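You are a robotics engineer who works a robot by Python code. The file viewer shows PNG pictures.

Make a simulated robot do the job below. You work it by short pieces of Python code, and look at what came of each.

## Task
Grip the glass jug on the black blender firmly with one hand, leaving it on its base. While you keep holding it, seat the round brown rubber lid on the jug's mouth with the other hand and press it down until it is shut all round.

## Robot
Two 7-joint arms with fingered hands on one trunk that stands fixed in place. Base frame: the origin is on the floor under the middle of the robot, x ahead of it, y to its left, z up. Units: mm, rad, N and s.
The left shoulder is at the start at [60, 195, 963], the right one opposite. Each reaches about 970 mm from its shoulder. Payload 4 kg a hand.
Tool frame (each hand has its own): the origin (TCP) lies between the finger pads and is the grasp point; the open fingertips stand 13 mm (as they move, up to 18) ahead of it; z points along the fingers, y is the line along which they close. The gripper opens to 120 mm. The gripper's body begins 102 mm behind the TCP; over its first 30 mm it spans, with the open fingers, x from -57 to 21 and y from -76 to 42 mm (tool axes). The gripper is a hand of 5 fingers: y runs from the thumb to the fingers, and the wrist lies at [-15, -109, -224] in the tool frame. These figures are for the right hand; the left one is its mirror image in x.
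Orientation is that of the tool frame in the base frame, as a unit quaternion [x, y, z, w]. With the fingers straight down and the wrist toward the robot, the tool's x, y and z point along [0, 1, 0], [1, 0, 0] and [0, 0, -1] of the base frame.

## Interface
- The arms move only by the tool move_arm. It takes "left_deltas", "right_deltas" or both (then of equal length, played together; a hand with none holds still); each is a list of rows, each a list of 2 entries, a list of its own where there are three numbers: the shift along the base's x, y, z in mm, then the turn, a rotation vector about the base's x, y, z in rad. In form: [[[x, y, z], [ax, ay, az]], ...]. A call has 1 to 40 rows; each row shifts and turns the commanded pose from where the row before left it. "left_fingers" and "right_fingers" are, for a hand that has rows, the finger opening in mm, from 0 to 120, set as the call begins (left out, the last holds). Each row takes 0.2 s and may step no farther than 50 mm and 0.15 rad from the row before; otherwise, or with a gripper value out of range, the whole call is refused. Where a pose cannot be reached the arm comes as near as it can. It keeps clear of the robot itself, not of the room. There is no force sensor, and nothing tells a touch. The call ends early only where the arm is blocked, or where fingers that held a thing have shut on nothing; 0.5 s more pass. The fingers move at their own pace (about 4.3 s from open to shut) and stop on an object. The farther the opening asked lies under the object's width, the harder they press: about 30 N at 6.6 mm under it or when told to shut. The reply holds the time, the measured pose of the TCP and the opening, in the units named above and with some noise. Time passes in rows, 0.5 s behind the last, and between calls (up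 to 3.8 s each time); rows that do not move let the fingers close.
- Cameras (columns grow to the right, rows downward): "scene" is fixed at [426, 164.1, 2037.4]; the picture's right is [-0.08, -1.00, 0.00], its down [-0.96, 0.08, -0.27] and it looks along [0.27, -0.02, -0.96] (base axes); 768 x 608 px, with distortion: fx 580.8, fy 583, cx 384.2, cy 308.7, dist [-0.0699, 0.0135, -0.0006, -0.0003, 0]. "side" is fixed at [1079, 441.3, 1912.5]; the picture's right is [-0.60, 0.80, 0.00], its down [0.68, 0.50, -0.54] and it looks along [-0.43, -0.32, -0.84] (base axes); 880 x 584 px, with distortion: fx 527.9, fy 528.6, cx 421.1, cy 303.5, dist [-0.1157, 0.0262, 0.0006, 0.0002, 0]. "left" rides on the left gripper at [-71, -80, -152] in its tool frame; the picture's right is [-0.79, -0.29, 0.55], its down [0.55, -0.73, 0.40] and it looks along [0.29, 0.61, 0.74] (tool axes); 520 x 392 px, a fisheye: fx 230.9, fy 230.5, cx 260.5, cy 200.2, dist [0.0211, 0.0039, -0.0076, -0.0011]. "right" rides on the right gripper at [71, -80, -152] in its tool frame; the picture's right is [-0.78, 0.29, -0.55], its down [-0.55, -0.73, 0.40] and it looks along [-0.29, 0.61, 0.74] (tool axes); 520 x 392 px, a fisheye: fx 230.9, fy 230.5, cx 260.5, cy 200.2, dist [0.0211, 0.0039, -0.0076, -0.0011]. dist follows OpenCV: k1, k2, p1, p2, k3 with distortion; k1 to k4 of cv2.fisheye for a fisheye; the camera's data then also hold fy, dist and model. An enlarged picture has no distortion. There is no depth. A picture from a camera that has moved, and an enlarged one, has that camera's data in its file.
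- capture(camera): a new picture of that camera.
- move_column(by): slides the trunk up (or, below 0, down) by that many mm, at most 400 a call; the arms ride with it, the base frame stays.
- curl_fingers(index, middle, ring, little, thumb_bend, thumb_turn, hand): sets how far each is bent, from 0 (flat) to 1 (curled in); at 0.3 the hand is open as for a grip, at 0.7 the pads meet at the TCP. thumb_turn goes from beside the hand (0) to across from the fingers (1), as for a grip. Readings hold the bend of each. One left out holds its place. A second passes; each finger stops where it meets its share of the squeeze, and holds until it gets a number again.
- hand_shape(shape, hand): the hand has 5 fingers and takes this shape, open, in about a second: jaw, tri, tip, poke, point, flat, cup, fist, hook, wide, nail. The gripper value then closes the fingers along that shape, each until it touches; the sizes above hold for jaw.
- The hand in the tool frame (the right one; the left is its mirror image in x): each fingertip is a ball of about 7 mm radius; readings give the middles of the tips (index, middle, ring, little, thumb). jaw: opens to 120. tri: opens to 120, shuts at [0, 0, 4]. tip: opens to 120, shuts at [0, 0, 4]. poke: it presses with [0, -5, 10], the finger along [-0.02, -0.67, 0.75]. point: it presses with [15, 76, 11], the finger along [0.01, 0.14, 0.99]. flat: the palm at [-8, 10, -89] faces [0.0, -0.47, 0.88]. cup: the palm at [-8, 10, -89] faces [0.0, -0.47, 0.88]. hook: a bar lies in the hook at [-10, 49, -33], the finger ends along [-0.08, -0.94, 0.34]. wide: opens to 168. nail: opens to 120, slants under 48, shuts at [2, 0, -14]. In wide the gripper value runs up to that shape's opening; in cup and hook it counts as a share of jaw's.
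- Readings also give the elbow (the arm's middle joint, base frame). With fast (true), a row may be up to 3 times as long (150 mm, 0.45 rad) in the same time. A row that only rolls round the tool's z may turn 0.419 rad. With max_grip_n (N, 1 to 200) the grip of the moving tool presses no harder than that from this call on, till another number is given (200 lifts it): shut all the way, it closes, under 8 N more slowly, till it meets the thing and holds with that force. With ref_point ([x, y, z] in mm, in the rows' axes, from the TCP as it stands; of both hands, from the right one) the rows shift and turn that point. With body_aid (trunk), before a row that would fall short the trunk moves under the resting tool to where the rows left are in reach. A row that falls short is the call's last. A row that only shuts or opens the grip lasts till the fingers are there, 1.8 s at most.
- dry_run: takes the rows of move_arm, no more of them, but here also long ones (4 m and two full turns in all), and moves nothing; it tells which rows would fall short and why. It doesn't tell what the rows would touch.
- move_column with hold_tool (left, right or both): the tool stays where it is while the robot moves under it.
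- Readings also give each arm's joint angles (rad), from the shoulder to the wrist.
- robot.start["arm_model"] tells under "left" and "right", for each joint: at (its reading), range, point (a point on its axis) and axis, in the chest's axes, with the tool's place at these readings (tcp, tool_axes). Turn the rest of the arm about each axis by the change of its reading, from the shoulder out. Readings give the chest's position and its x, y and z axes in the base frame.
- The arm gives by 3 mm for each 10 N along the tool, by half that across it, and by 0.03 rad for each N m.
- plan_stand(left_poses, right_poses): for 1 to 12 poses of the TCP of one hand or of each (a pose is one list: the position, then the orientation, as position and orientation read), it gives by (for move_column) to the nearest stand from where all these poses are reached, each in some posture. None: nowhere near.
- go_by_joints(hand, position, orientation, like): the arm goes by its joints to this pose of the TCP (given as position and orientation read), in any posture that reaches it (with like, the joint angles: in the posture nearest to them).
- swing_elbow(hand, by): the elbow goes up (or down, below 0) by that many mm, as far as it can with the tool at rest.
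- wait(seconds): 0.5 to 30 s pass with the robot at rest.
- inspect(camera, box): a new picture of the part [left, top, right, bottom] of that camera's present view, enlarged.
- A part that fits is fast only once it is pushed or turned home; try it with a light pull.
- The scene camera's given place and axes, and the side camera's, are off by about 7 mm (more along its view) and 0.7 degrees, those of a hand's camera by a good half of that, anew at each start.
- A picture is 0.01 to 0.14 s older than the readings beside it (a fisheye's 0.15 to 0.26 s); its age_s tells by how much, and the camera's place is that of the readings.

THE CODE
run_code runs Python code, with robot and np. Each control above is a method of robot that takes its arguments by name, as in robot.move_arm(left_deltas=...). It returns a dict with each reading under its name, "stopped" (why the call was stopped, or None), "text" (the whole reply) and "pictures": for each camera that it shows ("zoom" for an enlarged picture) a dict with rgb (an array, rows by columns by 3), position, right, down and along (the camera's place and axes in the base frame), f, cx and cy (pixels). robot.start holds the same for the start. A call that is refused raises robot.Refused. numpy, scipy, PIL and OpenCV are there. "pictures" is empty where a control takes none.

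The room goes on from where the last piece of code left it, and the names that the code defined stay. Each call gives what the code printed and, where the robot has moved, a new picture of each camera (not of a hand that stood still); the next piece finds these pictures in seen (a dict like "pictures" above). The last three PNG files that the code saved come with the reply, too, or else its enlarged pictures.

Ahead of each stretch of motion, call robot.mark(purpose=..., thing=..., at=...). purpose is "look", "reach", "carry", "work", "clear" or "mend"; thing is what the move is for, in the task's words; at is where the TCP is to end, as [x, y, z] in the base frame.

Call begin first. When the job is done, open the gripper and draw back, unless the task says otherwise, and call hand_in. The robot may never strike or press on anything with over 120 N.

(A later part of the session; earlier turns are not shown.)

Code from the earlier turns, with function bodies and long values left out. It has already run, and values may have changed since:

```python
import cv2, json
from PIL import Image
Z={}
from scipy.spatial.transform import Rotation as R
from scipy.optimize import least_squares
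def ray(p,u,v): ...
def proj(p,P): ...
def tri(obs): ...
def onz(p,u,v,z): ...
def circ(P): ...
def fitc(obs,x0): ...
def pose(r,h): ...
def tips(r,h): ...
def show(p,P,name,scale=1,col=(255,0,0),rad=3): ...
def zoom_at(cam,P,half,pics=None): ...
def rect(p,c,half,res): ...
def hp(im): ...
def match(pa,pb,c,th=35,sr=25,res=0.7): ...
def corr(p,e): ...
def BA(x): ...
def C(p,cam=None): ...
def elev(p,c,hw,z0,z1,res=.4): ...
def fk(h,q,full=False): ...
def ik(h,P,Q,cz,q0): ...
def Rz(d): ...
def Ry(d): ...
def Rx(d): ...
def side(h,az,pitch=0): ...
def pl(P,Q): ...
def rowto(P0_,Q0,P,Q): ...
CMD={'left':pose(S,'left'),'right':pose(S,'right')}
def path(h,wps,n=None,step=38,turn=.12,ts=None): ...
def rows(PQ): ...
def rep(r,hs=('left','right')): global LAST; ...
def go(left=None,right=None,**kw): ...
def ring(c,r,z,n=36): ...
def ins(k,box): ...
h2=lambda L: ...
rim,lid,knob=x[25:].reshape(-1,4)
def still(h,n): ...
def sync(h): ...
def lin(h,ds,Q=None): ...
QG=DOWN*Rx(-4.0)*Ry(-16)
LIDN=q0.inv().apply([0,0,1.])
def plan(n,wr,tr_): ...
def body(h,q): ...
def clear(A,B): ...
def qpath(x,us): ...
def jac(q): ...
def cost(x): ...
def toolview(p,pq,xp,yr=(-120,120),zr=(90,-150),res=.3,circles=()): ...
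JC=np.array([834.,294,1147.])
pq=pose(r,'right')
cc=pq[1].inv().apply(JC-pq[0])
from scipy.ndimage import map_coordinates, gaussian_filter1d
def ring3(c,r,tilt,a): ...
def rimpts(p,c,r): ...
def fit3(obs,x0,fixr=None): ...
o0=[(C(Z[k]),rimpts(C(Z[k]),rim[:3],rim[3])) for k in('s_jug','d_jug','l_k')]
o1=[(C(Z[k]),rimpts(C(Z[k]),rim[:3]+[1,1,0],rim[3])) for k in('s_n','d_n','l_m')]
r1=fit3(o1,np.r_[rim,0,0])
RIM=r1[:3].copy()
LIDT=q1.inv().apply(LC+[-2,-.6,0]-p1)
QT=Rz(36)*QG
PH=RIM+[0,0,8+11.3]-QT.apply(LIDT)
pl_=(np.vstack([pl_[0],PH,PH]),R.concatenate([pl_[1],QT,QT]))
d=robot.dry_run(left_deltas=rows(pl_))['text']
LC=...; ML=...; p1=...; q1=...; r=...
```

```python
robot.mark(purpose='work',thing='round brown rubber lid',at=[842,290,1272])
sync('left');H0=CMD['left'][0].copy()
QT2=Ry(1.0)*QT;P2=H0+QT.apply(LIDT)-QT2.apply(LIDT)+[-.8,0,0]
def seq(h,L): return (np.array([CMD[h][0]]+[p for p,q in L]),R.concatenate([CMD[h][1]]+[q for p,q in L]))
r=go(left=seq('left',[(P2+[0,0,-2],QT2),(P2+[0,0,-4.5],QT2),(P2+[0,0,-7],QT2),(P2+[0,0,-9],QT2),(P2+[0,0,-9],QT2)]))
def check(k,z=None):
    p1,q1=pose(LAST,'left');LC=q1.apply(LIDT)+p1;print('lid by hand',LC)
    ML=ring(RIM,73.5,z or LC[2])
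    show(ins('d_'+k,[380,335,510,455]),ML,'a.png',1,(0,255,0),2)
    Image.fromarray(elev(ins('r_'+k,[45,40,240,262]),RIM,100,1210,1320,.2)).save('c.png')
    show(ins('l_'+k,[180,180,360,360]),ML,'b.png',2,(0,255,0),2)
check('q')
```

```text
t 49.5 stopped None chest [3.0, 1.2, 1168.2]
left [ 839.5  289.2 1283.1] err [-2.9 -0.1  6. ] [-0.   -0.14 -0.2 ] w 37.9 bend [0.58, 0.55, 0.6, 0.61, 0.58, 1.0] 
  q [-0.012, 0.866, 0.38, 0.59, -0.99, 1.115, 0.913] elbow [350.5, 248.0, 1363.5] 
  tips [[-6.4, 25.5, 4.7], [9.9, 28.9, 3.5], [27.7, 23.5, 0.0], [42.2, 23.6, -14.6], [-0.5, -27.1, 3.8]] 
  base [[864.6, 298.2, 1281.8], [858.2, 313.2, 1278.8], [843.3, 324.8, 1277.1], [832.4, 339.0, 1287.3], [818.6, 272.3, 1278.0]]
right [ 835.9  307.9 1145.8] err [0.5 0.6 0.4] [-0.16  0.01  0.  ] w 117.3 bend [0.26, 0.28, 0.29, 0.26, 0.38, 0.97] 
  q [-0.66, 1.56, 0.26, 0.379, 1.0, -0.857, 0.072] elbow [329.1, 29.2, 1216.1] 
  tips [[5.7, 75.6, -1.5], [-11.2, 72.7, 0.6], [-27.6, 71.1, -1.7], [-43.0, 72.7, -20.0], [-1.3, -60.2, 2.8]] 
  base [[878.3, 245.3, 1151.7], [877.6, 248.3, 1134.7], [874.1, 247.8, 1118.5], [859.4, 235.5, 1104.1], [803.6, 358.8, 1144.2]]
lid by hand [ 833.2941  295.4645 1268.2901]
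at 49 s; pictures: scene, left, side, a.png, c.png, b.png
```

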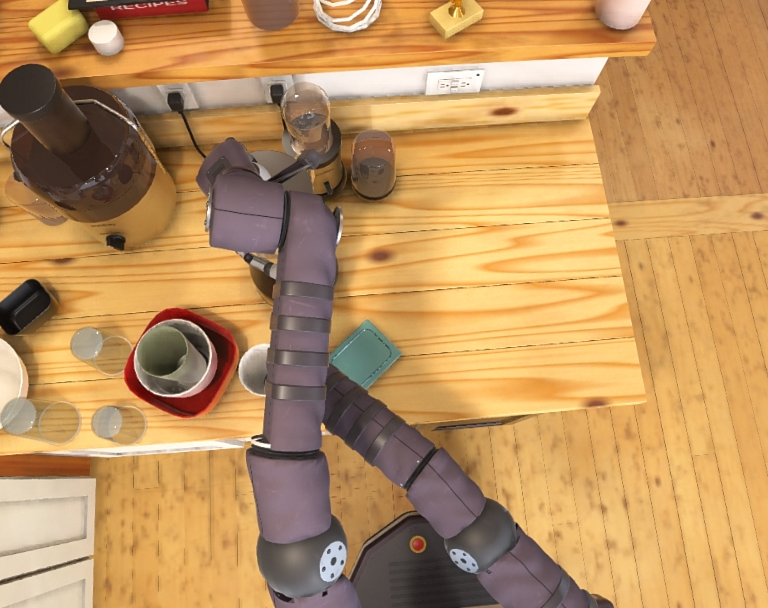

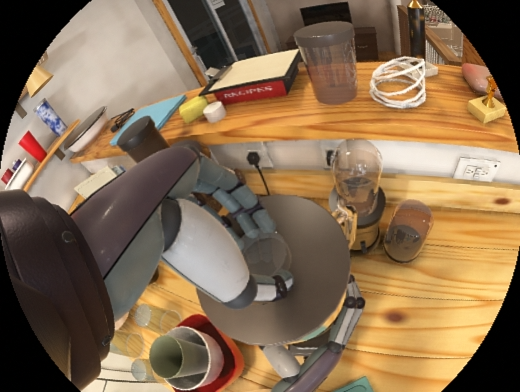

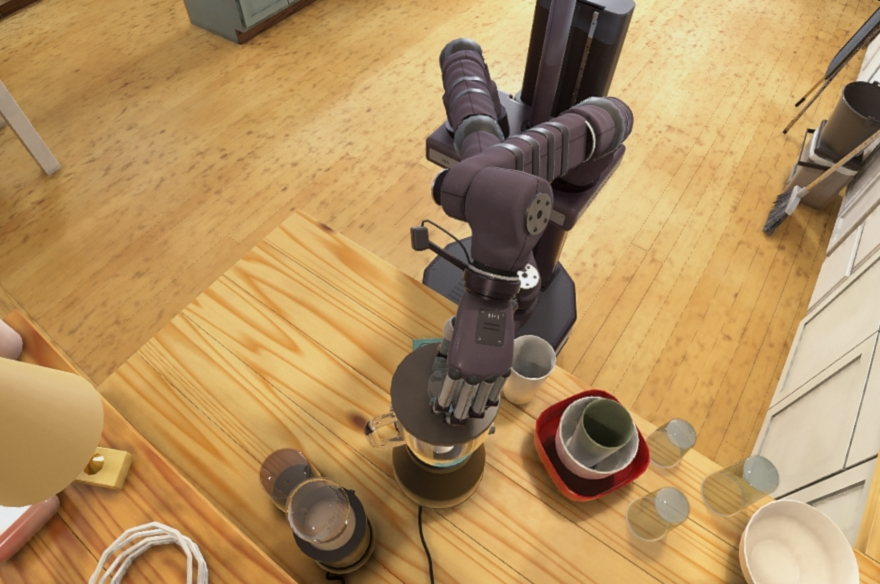

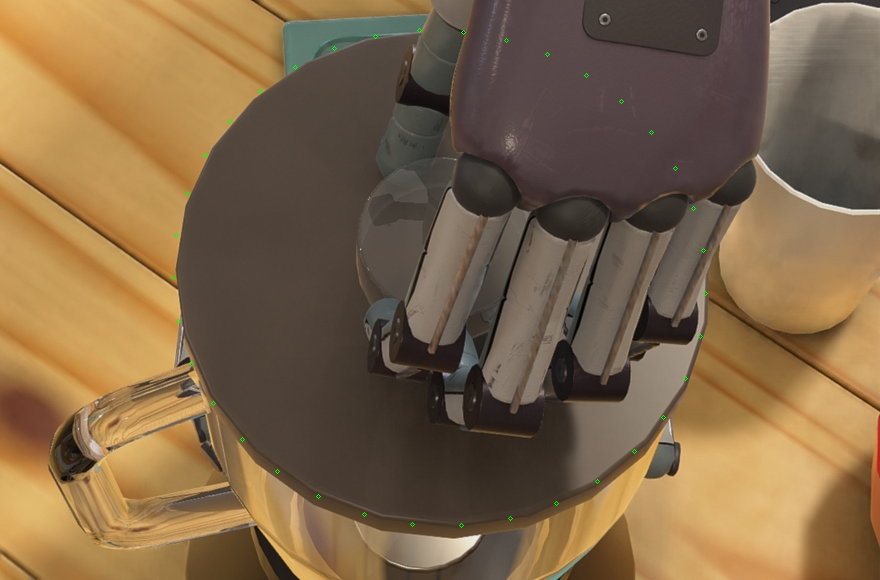

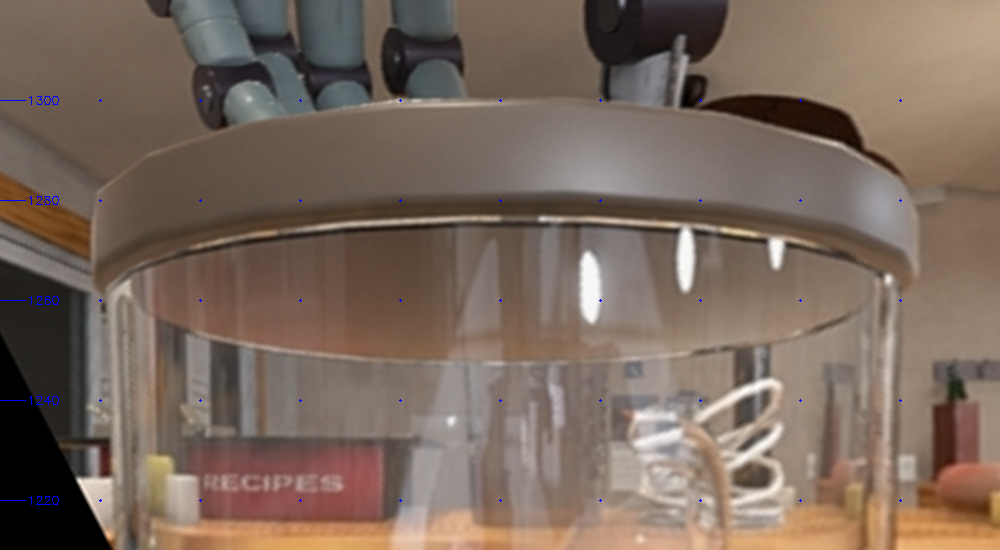

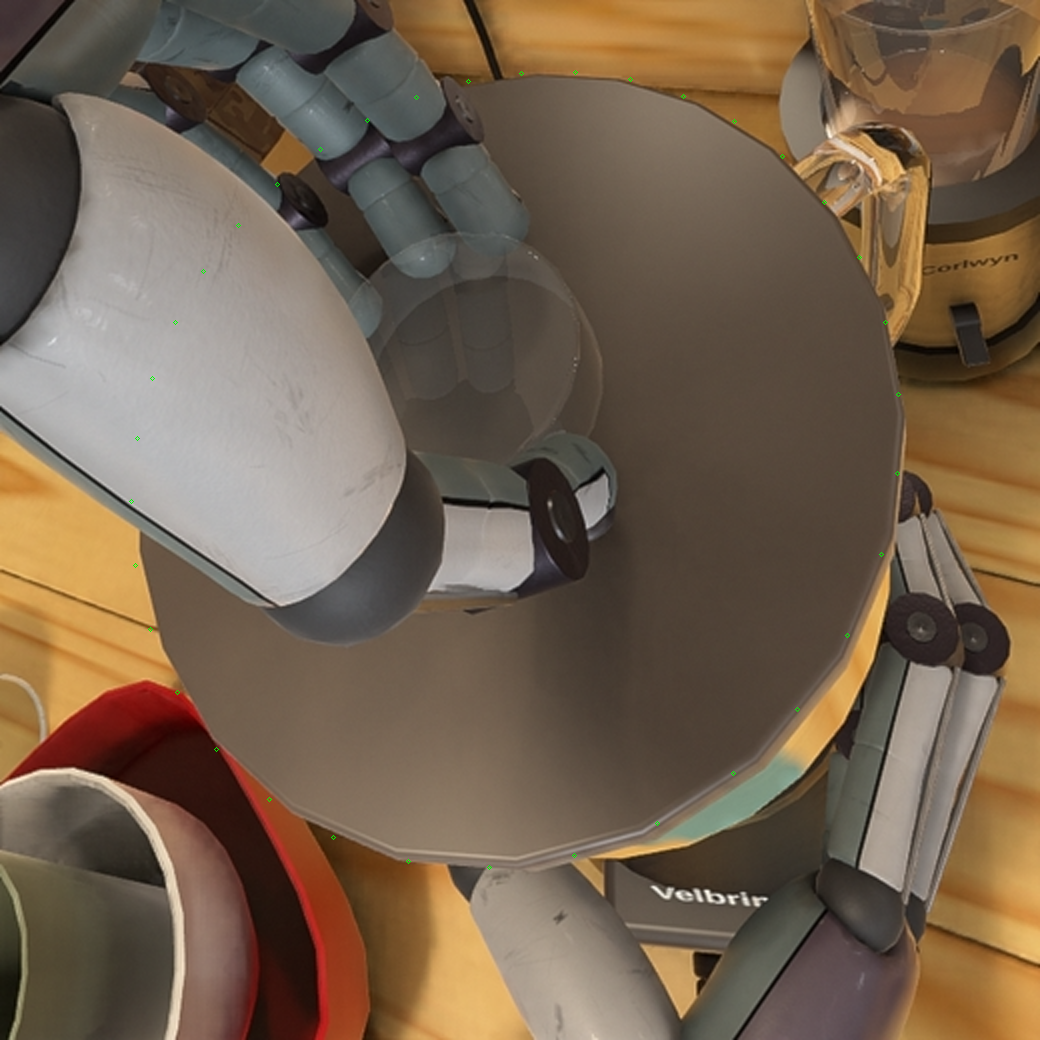

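```python
tz=CMD['left'][1].apply([0,0,1]);dv=np.array([0,0,-1.])+tz*(-tz[2]);dv/=-dv[2];print(tz,dv)
r=go(left=lin('left',[dv*2.25+[.45,0,0]]*4+[[0,0,0]]*3))
check('r')
```

```text
[ 0.1995 -0.1836 -0.9625] [ 0.0997 -0.0917 -1.    ]
t 50.9 stopped None chest [2.4, 1.6, 1168.4]
left [ 839.7  289.8 1280.7] err [-5.4  1.3 12.6] [-0.02 -0.14 -0.1 ] w 38.5 bend [0.59, 0.55, 0.6, 0.61, 0.58, 1.0] 
  q [-0.014, 0.88, 0.384, 0.567, -0.99, 1.119, 0.906] elbow [354.7, 245.5, 1358.3] 
  tips [[-6.2, 24.0, 5.5], [9.9, 28.9, 3.5], [27.2, 21.6, 0.2], [42.2, 23.6, -14.6], [-2.5, -27.1, 4.5]] 
  base [[863.6, 297.9, 1278.4], [858.3, 313.9, 1276.4], [842.2, 323.9, 1274.5], [832.5, 339.6, 1284.8], [820.1, 271.1, 1275.5]]
right [ 835.7  307.5 1145.8] err [0.3 0.2 0.4] [-0.11  0.11 -0.1 ] w 116.8 bend [0.26, 0.28, 0.29, 0.26, 0.38, 0.97] 
  q [-0.66, 1.567, 0.264, 0.365, 1.002, -0.853, 0.065] elbow [333.1, 26.3, 1214.1] 
  tips [[6.3, 76.8, -0.1], [-10.9, 72.4, 2.3], [-27.6, 71.1, -1.7], [-43.0, 72.7, -20.0], [-1.3, -60.2, 2.8]] 
  base [[879.8, 244.7, 1152.1], [878.5, 249.1, 1134.8], [873.7, 247.3, 1118.4], [859.0, 235.1, 1104.0], [803.5, 358.4, 1144.3]]
lid by hand [ 833.4821  296.0496 1265.8889]
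at 51 s; pictures: scene, side, a.png, c.png, b.png
```

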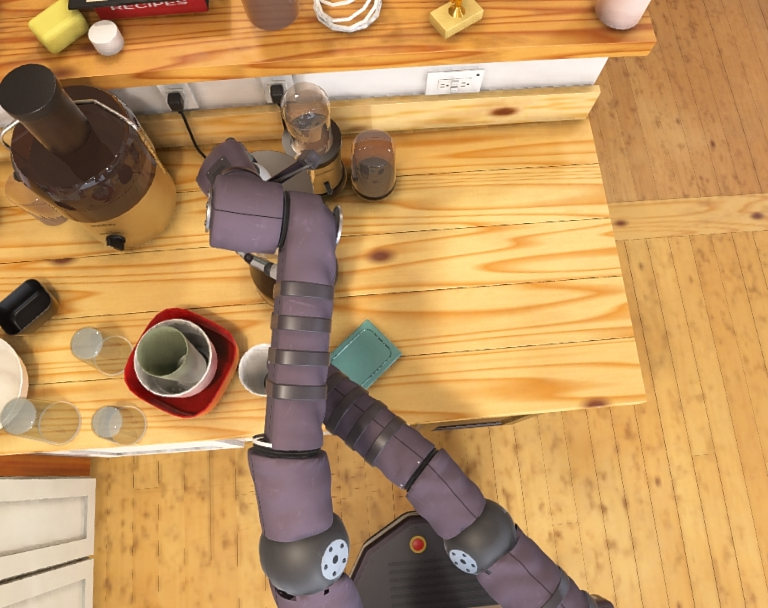

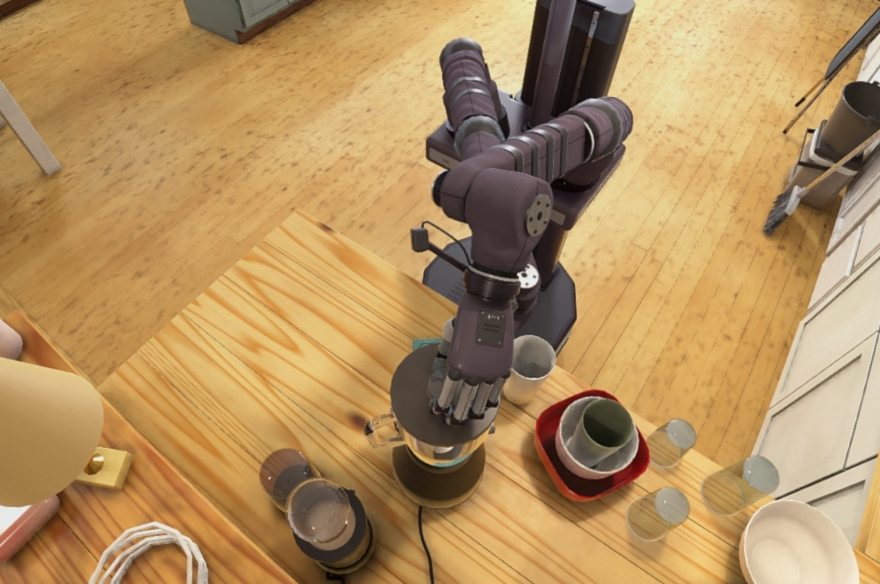

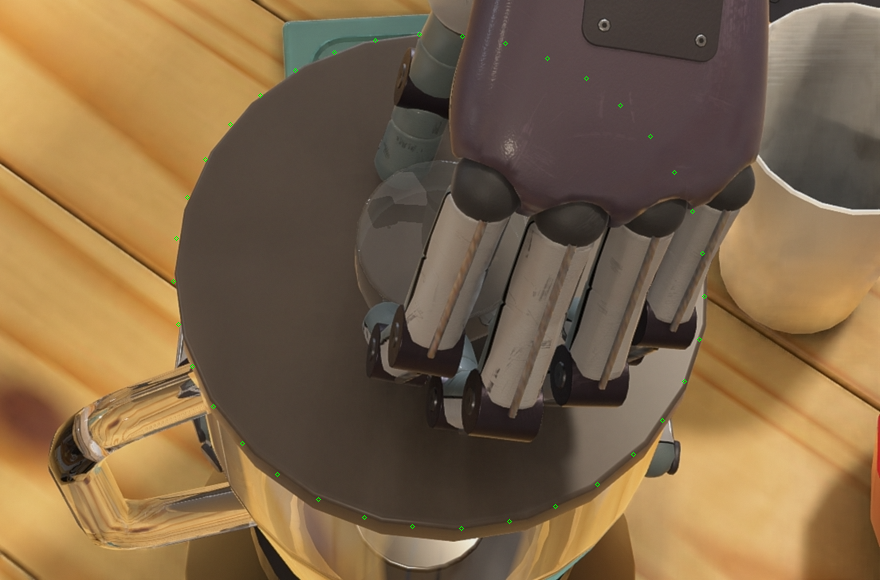

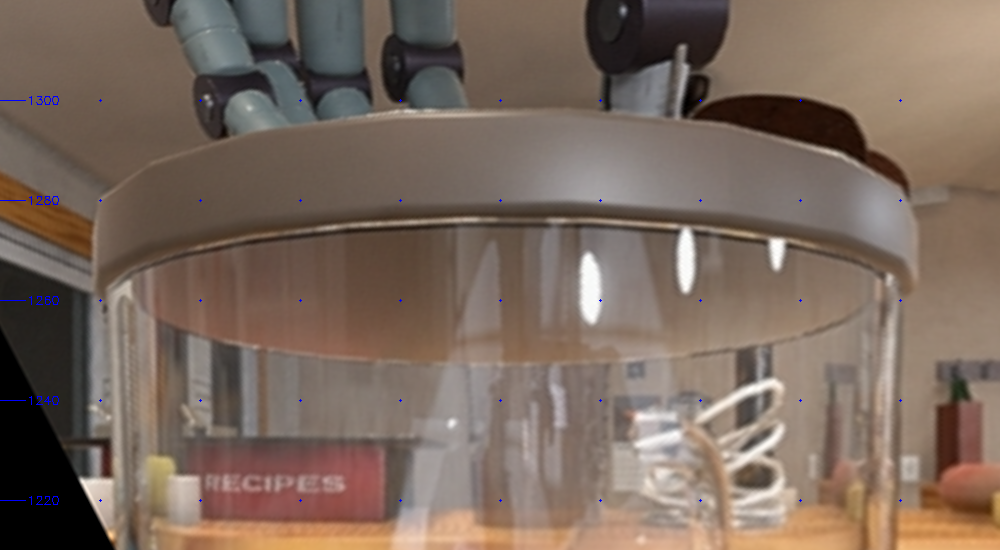

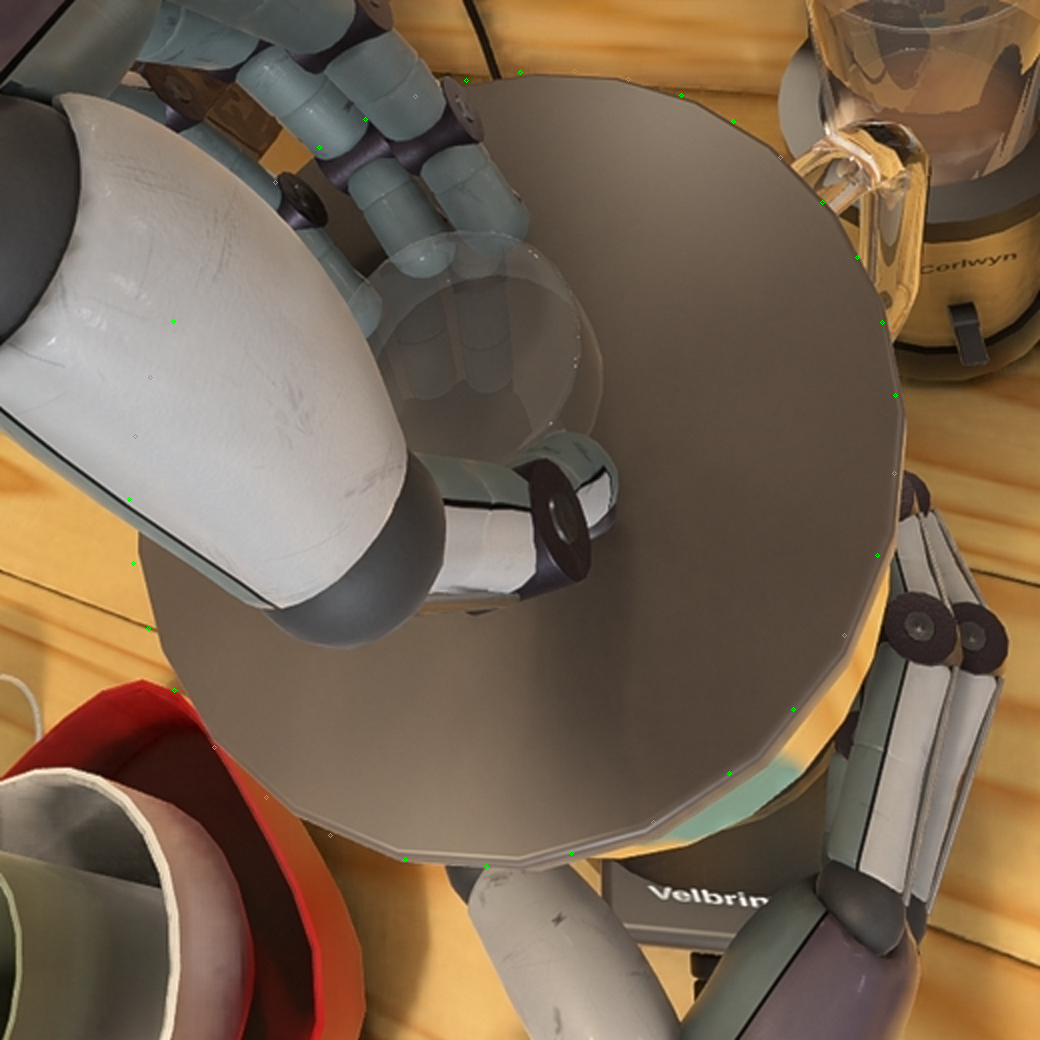

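```python
r=go(left=lin('left',[dv*2]*3+[[0,0,0]]*3))
check('s')
```

```text
t 52.2 stopped None chest [2.0, 1.4, 1168.4]
left [ 839.6  289.1 1280.6] err [-6.1  1.2 18.5] [-0.16 -0.46 -0.24] w 39.1 bend [0.58, 0.55, 0.6, 0.61, 0.57, 1.0] 
  q [-0.007, 0.862, 0.375, 0.607, -0.984, 1.1, 0.92] elbow [348.2, 249.7, 1363.1] 
  tips [[-5.9, 24.8, 4.3], [9.9, 28.9, 3.5], [29.2, 22.8, -0.2], [42.2, 23.6, -14.6], [-2.0, -26.2, 4.0]] 
  base [[863.8, 298.1, 1279.6], [858.3, 313.1, 1276.3], [842.0, 325.5, 1274.2], [832.5, 339.0, 1284.6], [820.3, 271.5, 1275.7]]
right [ 833.4  306.3 1147. ] err [-2.  -1.   1.6] [-0.16  0.01  0.  ] w 116.8 bend [0.26, 0.28, 0.29, 0.26, 0.38, 0.98] 
  q [-0.658, 1.569, 0.264, 0.365, 1.002, -0.852, 0.066] elbow [332.5, 28.9, 1214.9] 
  tips [[5.4, 74.9, -1.0], [-10.9, 72.4, 2.3], [-27.6, 71.1, -1.7], [-43.0, 72.7, -20.0], [-1.3, -60.2, 2.8]] 
  base [[875.8, 244.6, 1152.6], [876.3, 248.0, 1136.2], [871.6, 246.2, 1119.7], [856.9, 233.9, 1105.3], [801.1, 357.2, 1145.4]]
lid by hand [ 833.4808  295.3272 1265.7384]
at 52 s; pictures: scene, side, a.png, c.png, b.png
```

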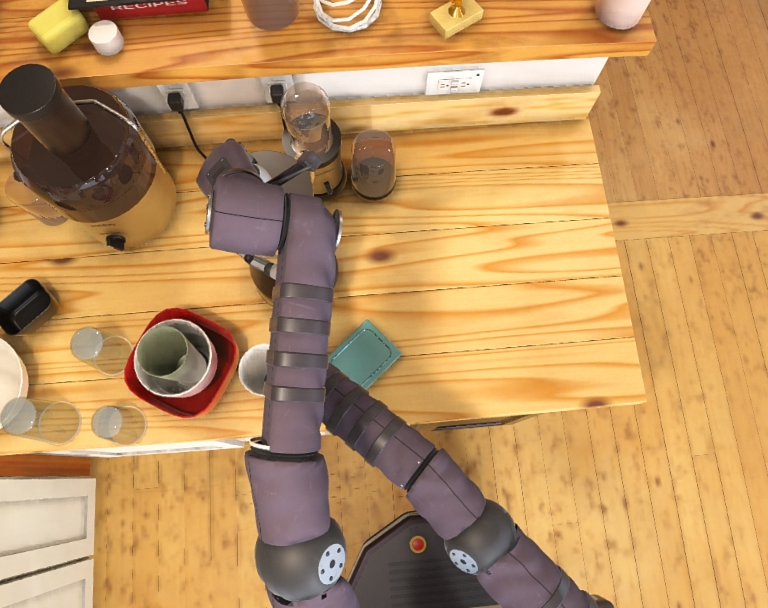

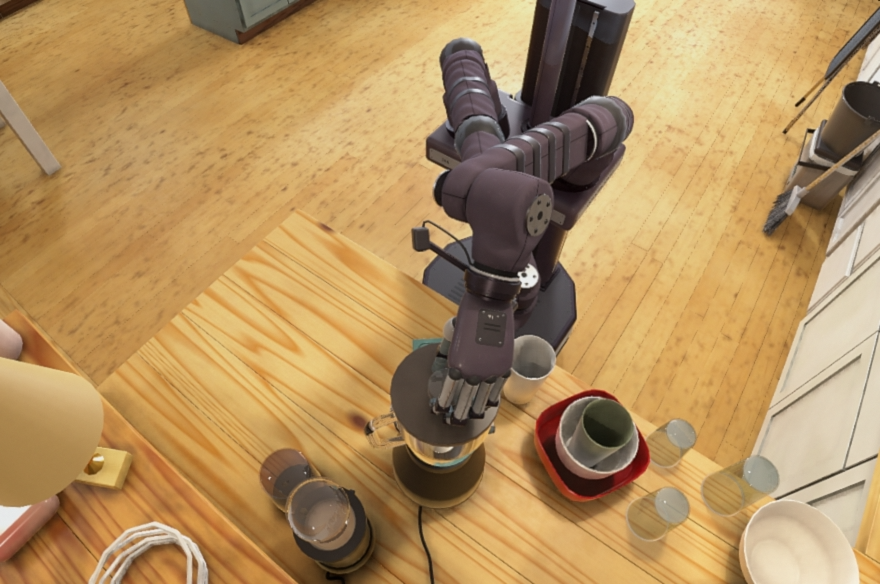

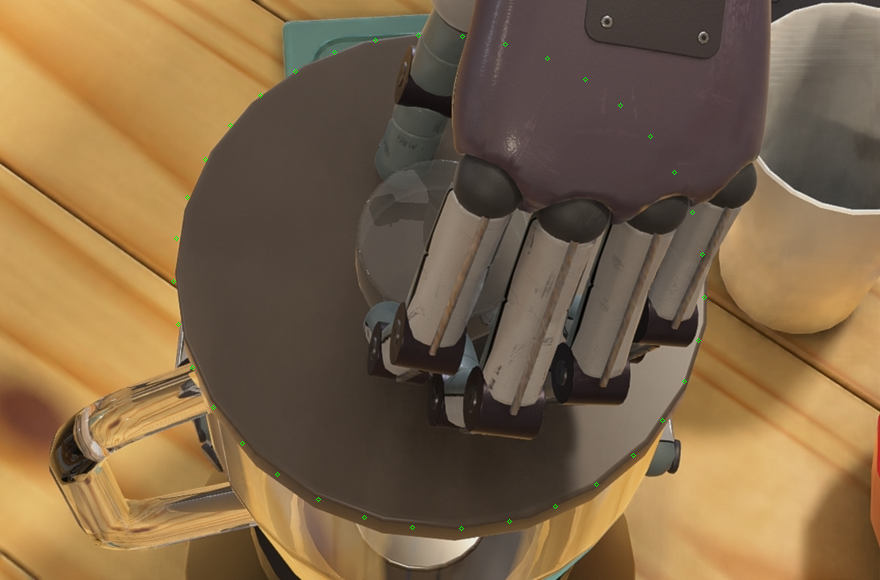

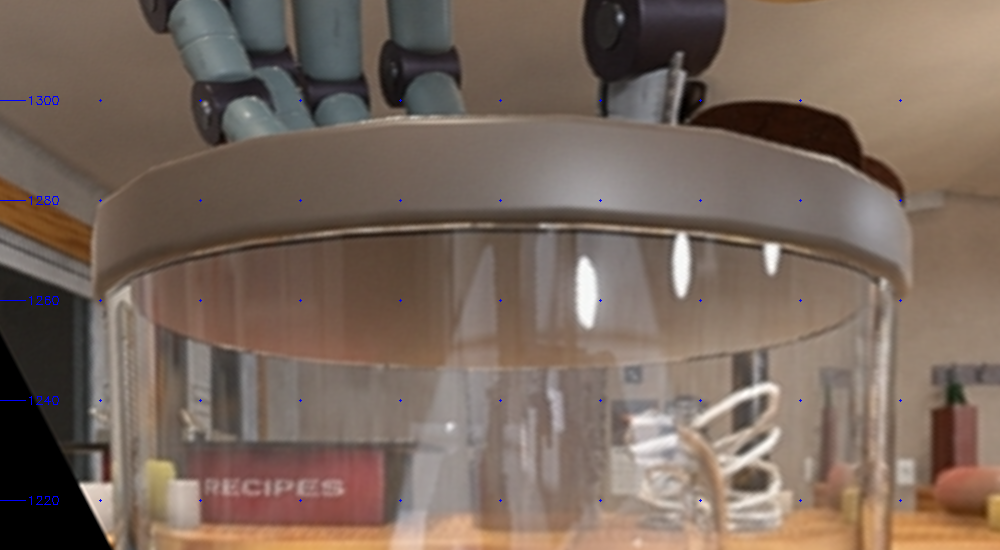

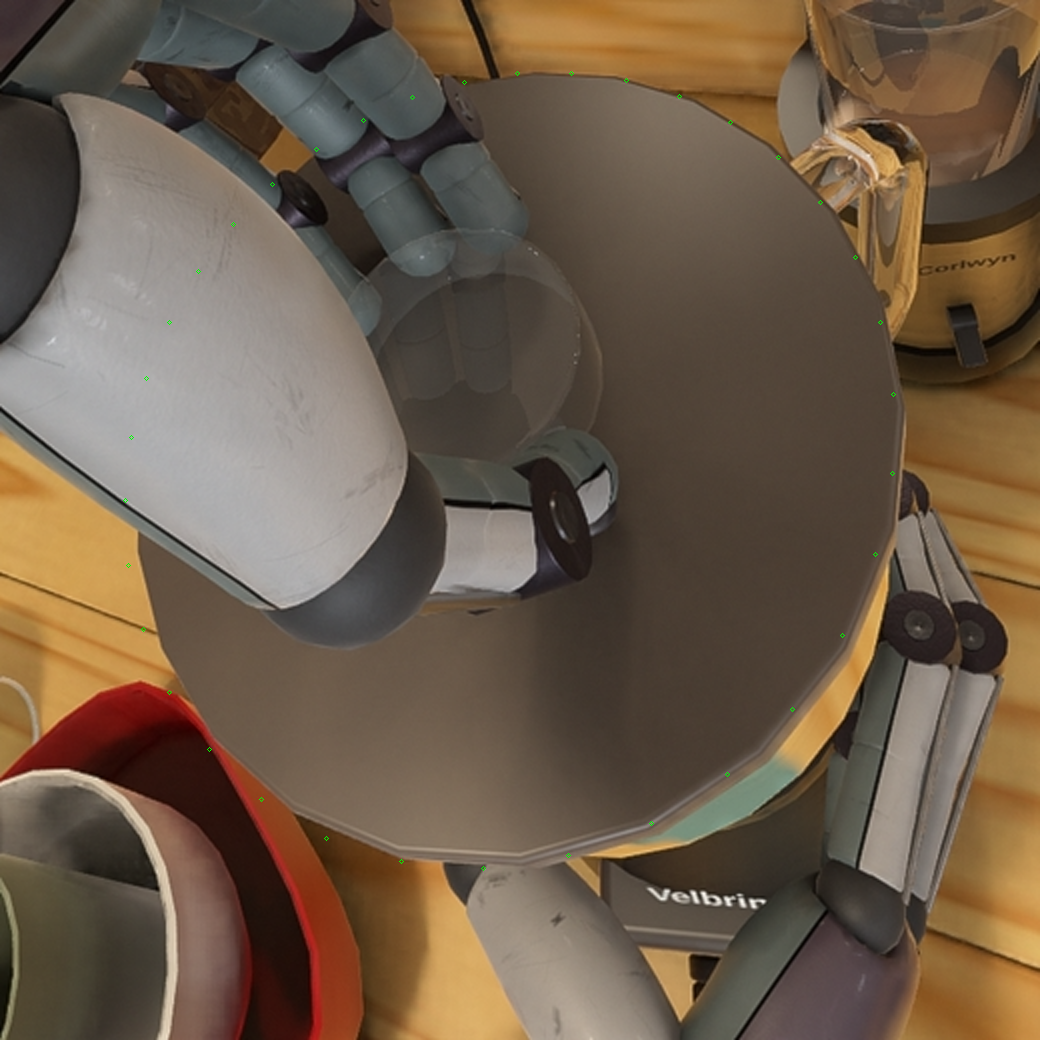

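```python
D=np.array([-4.3,2.0,20.])
r=go(left=lin('left',[D*.25,D*.3,D*.27,D*.18,[0,0,1.5],[0,0,1.2],[0,0,0],[0,0,0]]))
check('t',1265.5)
a=[cv2.resize(Z[k]['rgb'],None,fx=1.5,fy=1.5,interpolation=cv2.INTER_CUBIC) for k in('r_s','r_t')]
Image.fromarray(np.vstack([elev(dict(C(Z['r_s']),rgb=Z[k]['rgb']),RIM,100,1235,1305,.2) for k in('r_q','r_s','r_t')])).save('c.png')
```

```text
t 54.0 stopped None chest [3.5, 1.9, 1165.7]
left [ 840.8  288.2 1282. ] err [-0.6 -1.7 -2.8] [-0.01  0.38 -0.09] w 37.2 bend [0.58, 0.55, 0.6, 0.61, 0.58, 1.0] 
  q [-0.028, 0.901, 0.389, 0.515, -0.991, 1.148, 0.881] elbow [355.1, 239.3, 1357.9] 
  tips [[-5.9, 24.8, 4.3], [11.2, 29.3, 4.9], [29.2, 22.8, -0.2], [42.2, 23.6, -14.6], [-0.7, -26.8, 4.5]] 
  base [[865.0, 297.3, 1280.6], [859.2, 313.3, 1275.8], [843.0, 324.6, 1275.7], [833.7, 338.0, 1286.2], [820.4, 271.1, 1276.5]]
right [ 835.8  308.4 1146.4] err [0.4 1.1 1. ] [-0.03  0.13 -0.18] w 116.8 bend [0.26, 0.28, 0.29, 0.26, 0.38, 0.97] 
  q [-0.66, 1.557, 0.262, 0.382, 1.002, -0.86, 0.073] elbow [333.4, 28.3, 1216.2] 
  tips [[5.4, 74.9, -1.0], [-12.6, 71.9, 1.4], [-28.1, 70.3, -1.7], [-43.0, 72.7, -20.0], [-0.4, -61.9, 3.1]] 
  base [[878.0, 246.5, 1151.8], [877.4, 249.8, 1133.7], [873.3, 248.9, 1118.4], [859.0, 236.0, 1104.5], [803.0, 361.0, 1145.9]]
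lid by hand [ 834.4467  294.4518 1267.2474]
at 54 s; pictures: scene, side, a.png, b.png, c.png
```

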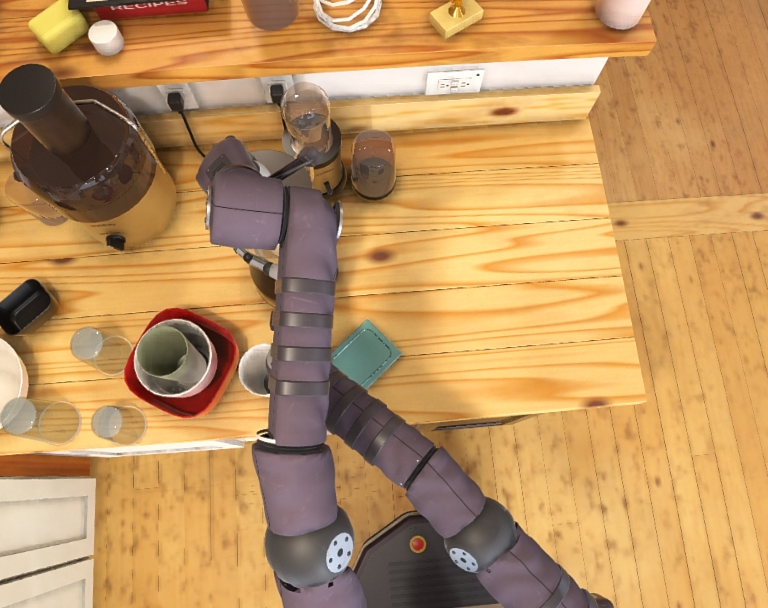

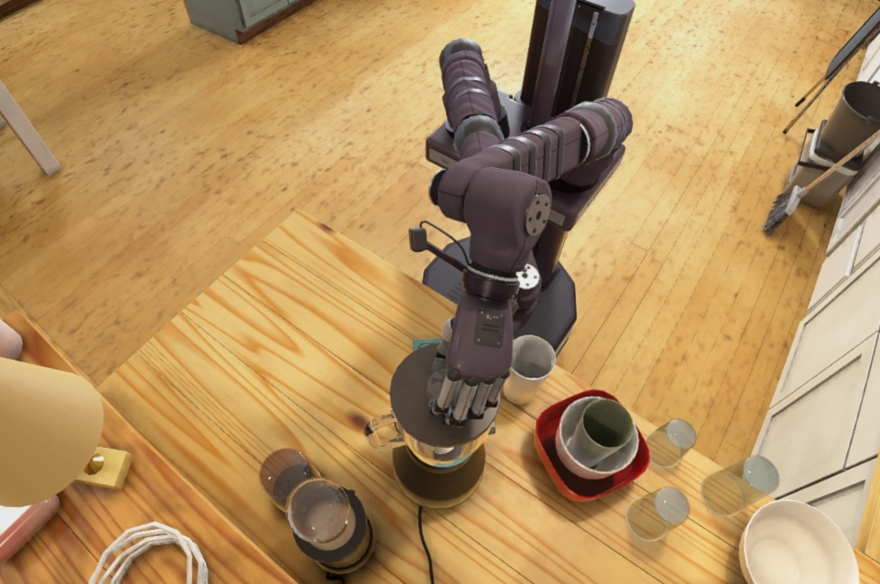

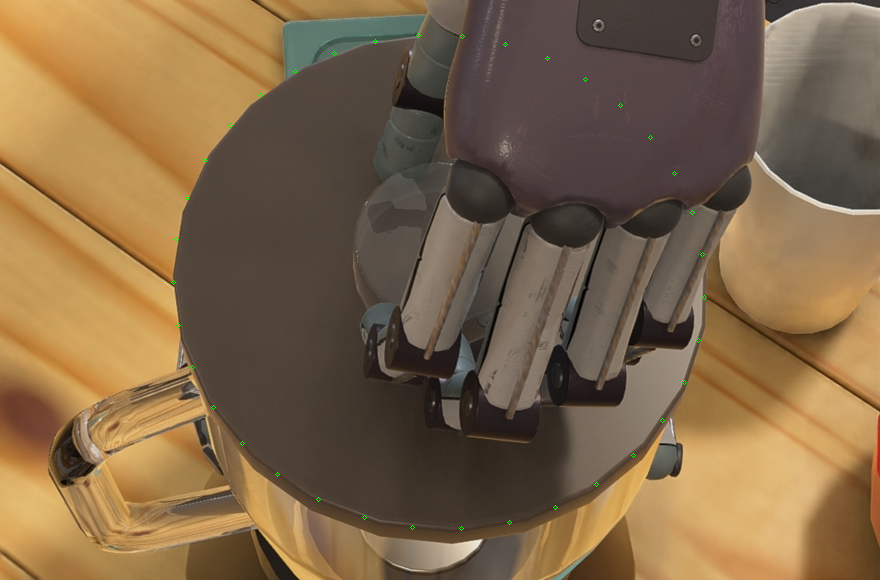

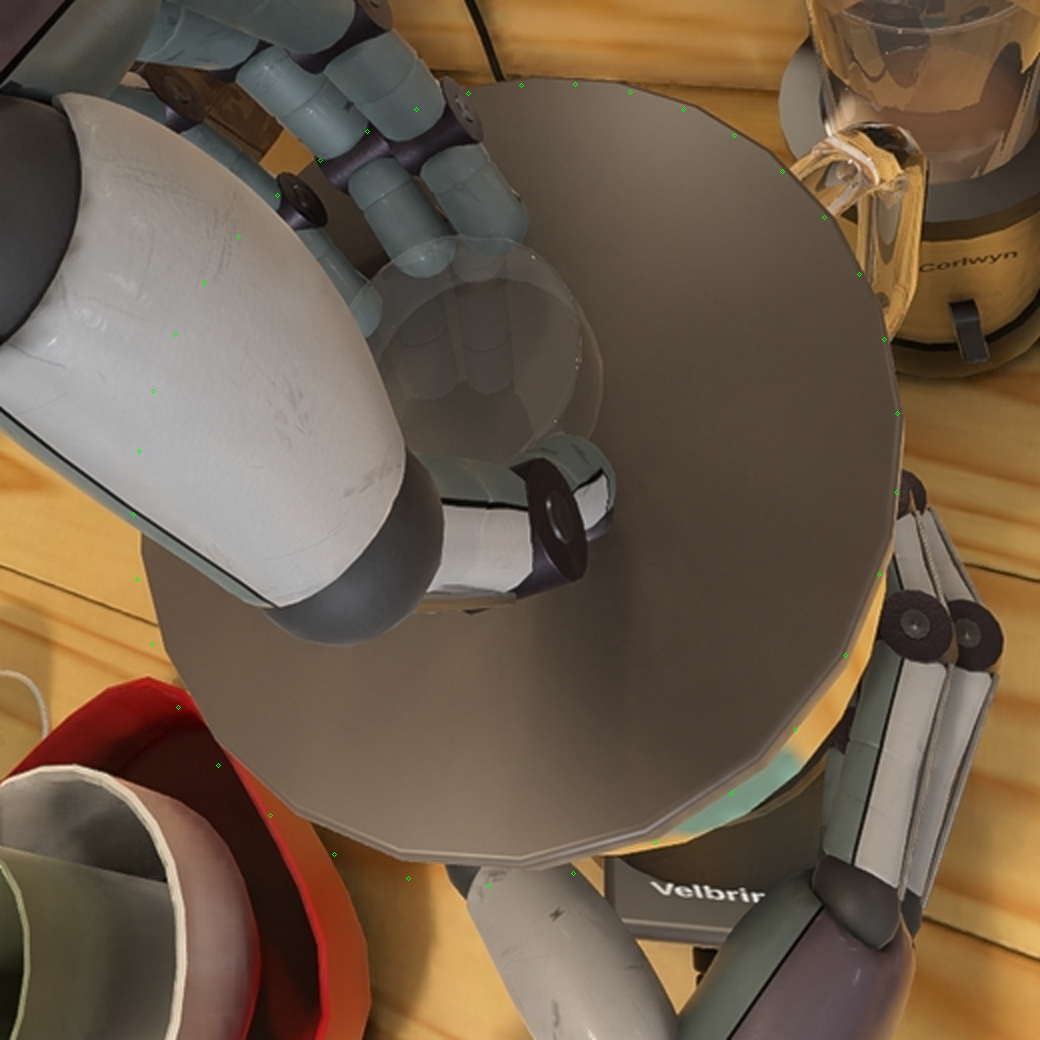

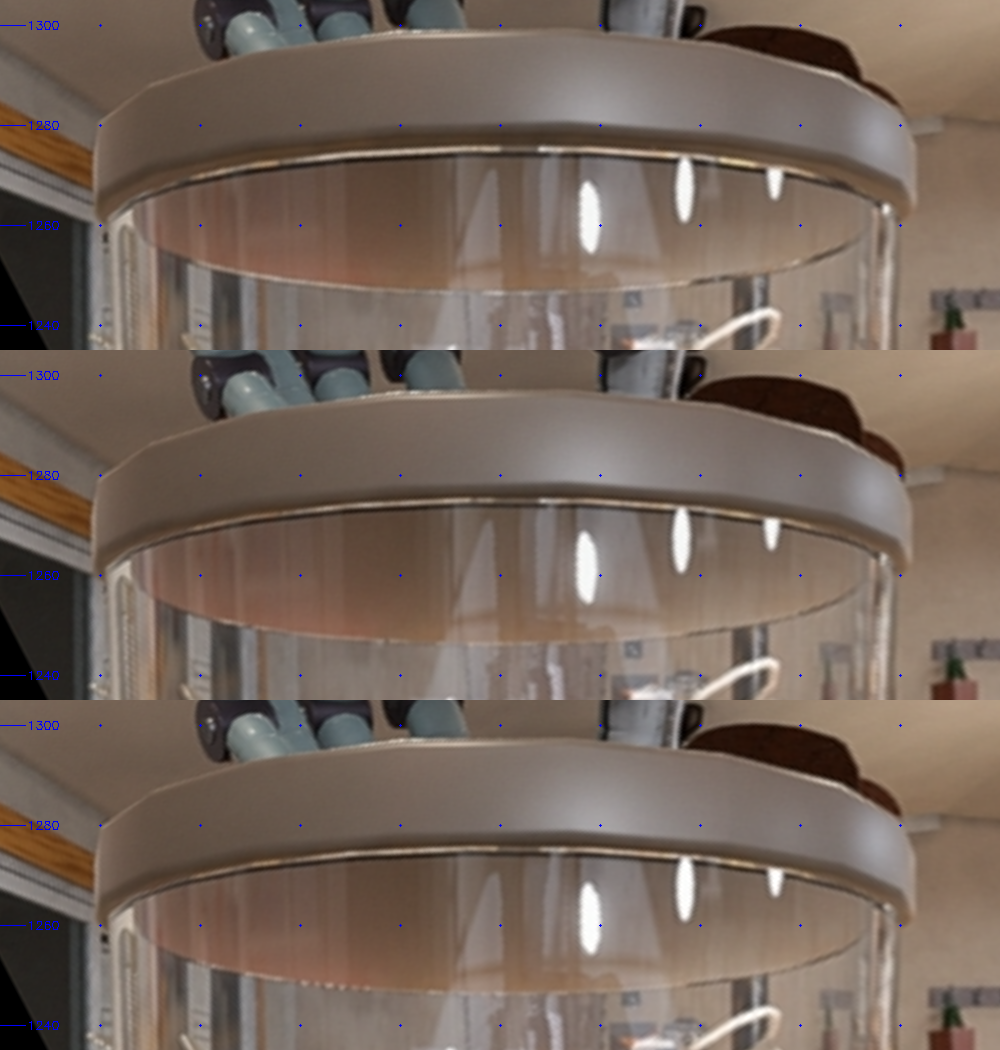

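```python
r=go(left=lin('left',[[0,0,1.5],[0,0,0],[0,0,0]]))
check('u',1265.5)
Image.fromarray(np.vstack([elev(dict(C(Z['r_s']),rgb=Z[k]['rgb']),RIM,100,1240,1310,.2) for k in('r_s','r_t','r_u')])).save('c.png')
```

```text
t 55.2 stopped None chest [3.9, 2.9, 1167.6]
left [ 839.9  288.7 1287.5] err [-1.5 -1.2  1.2] [ 0.2   0.01 -0.19] w 38.0 bend [0.59, 0.55, 0.6, 0.61, 0.57, 1.0] 
  q [-0.035, 0.913, 0.4, 0.48, -0.998, 1.164, 0.867] elbow [357.9, 236.9, 1351.0] 
  tips [[-6.6, 24.0, 5.7], [11.2, 29.3, 4.9], [29.2, 22.8, -0.2], [42.2, 23.6, -14.6], [-2.0, -25.5, 3.2]] 
  base [[864.1, 296.4, 1285.1], [858.4, 313.8, 1281.5], [842.2, 325.2, 1281.3], [832.8, 338.5, 1291.8], [821.0, 271.7, 1283.5]]
right [ 836.   307.8 1146.1] err [0.6 0.5 0.7] [-0.03  0.13 -0.18] w 116.8 bend [0.26, 0.28, 0.28, 0.26, 0.38, 0.98] 
  q [-0.66, 1.559, 0.262, 0.38, 1.002, -0.859, 0.072] elbow [333.4, 28.3, 1216.2] 
  tips [[6.6, 76.3, -0.3], [-10.4, 73.6, 1.7], [-27.8, 71.6, -1.6], [-43.0, 72.7, -20.0], [-1.0, -59.9, 2.8]] 
  base [[879.6, 245.2, 1152.6], [878.9, 248.0, 1135.6], [874.3, 247.3, 1118.4], [859.2, 235.4, 1104.2], [804.0, 358.5, 1145.0]]
lid by hand [ 833.6548  295.0167 1272.7289]
at 55 s; pictures: scene, left, side, a.png, b.png, c.png
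```

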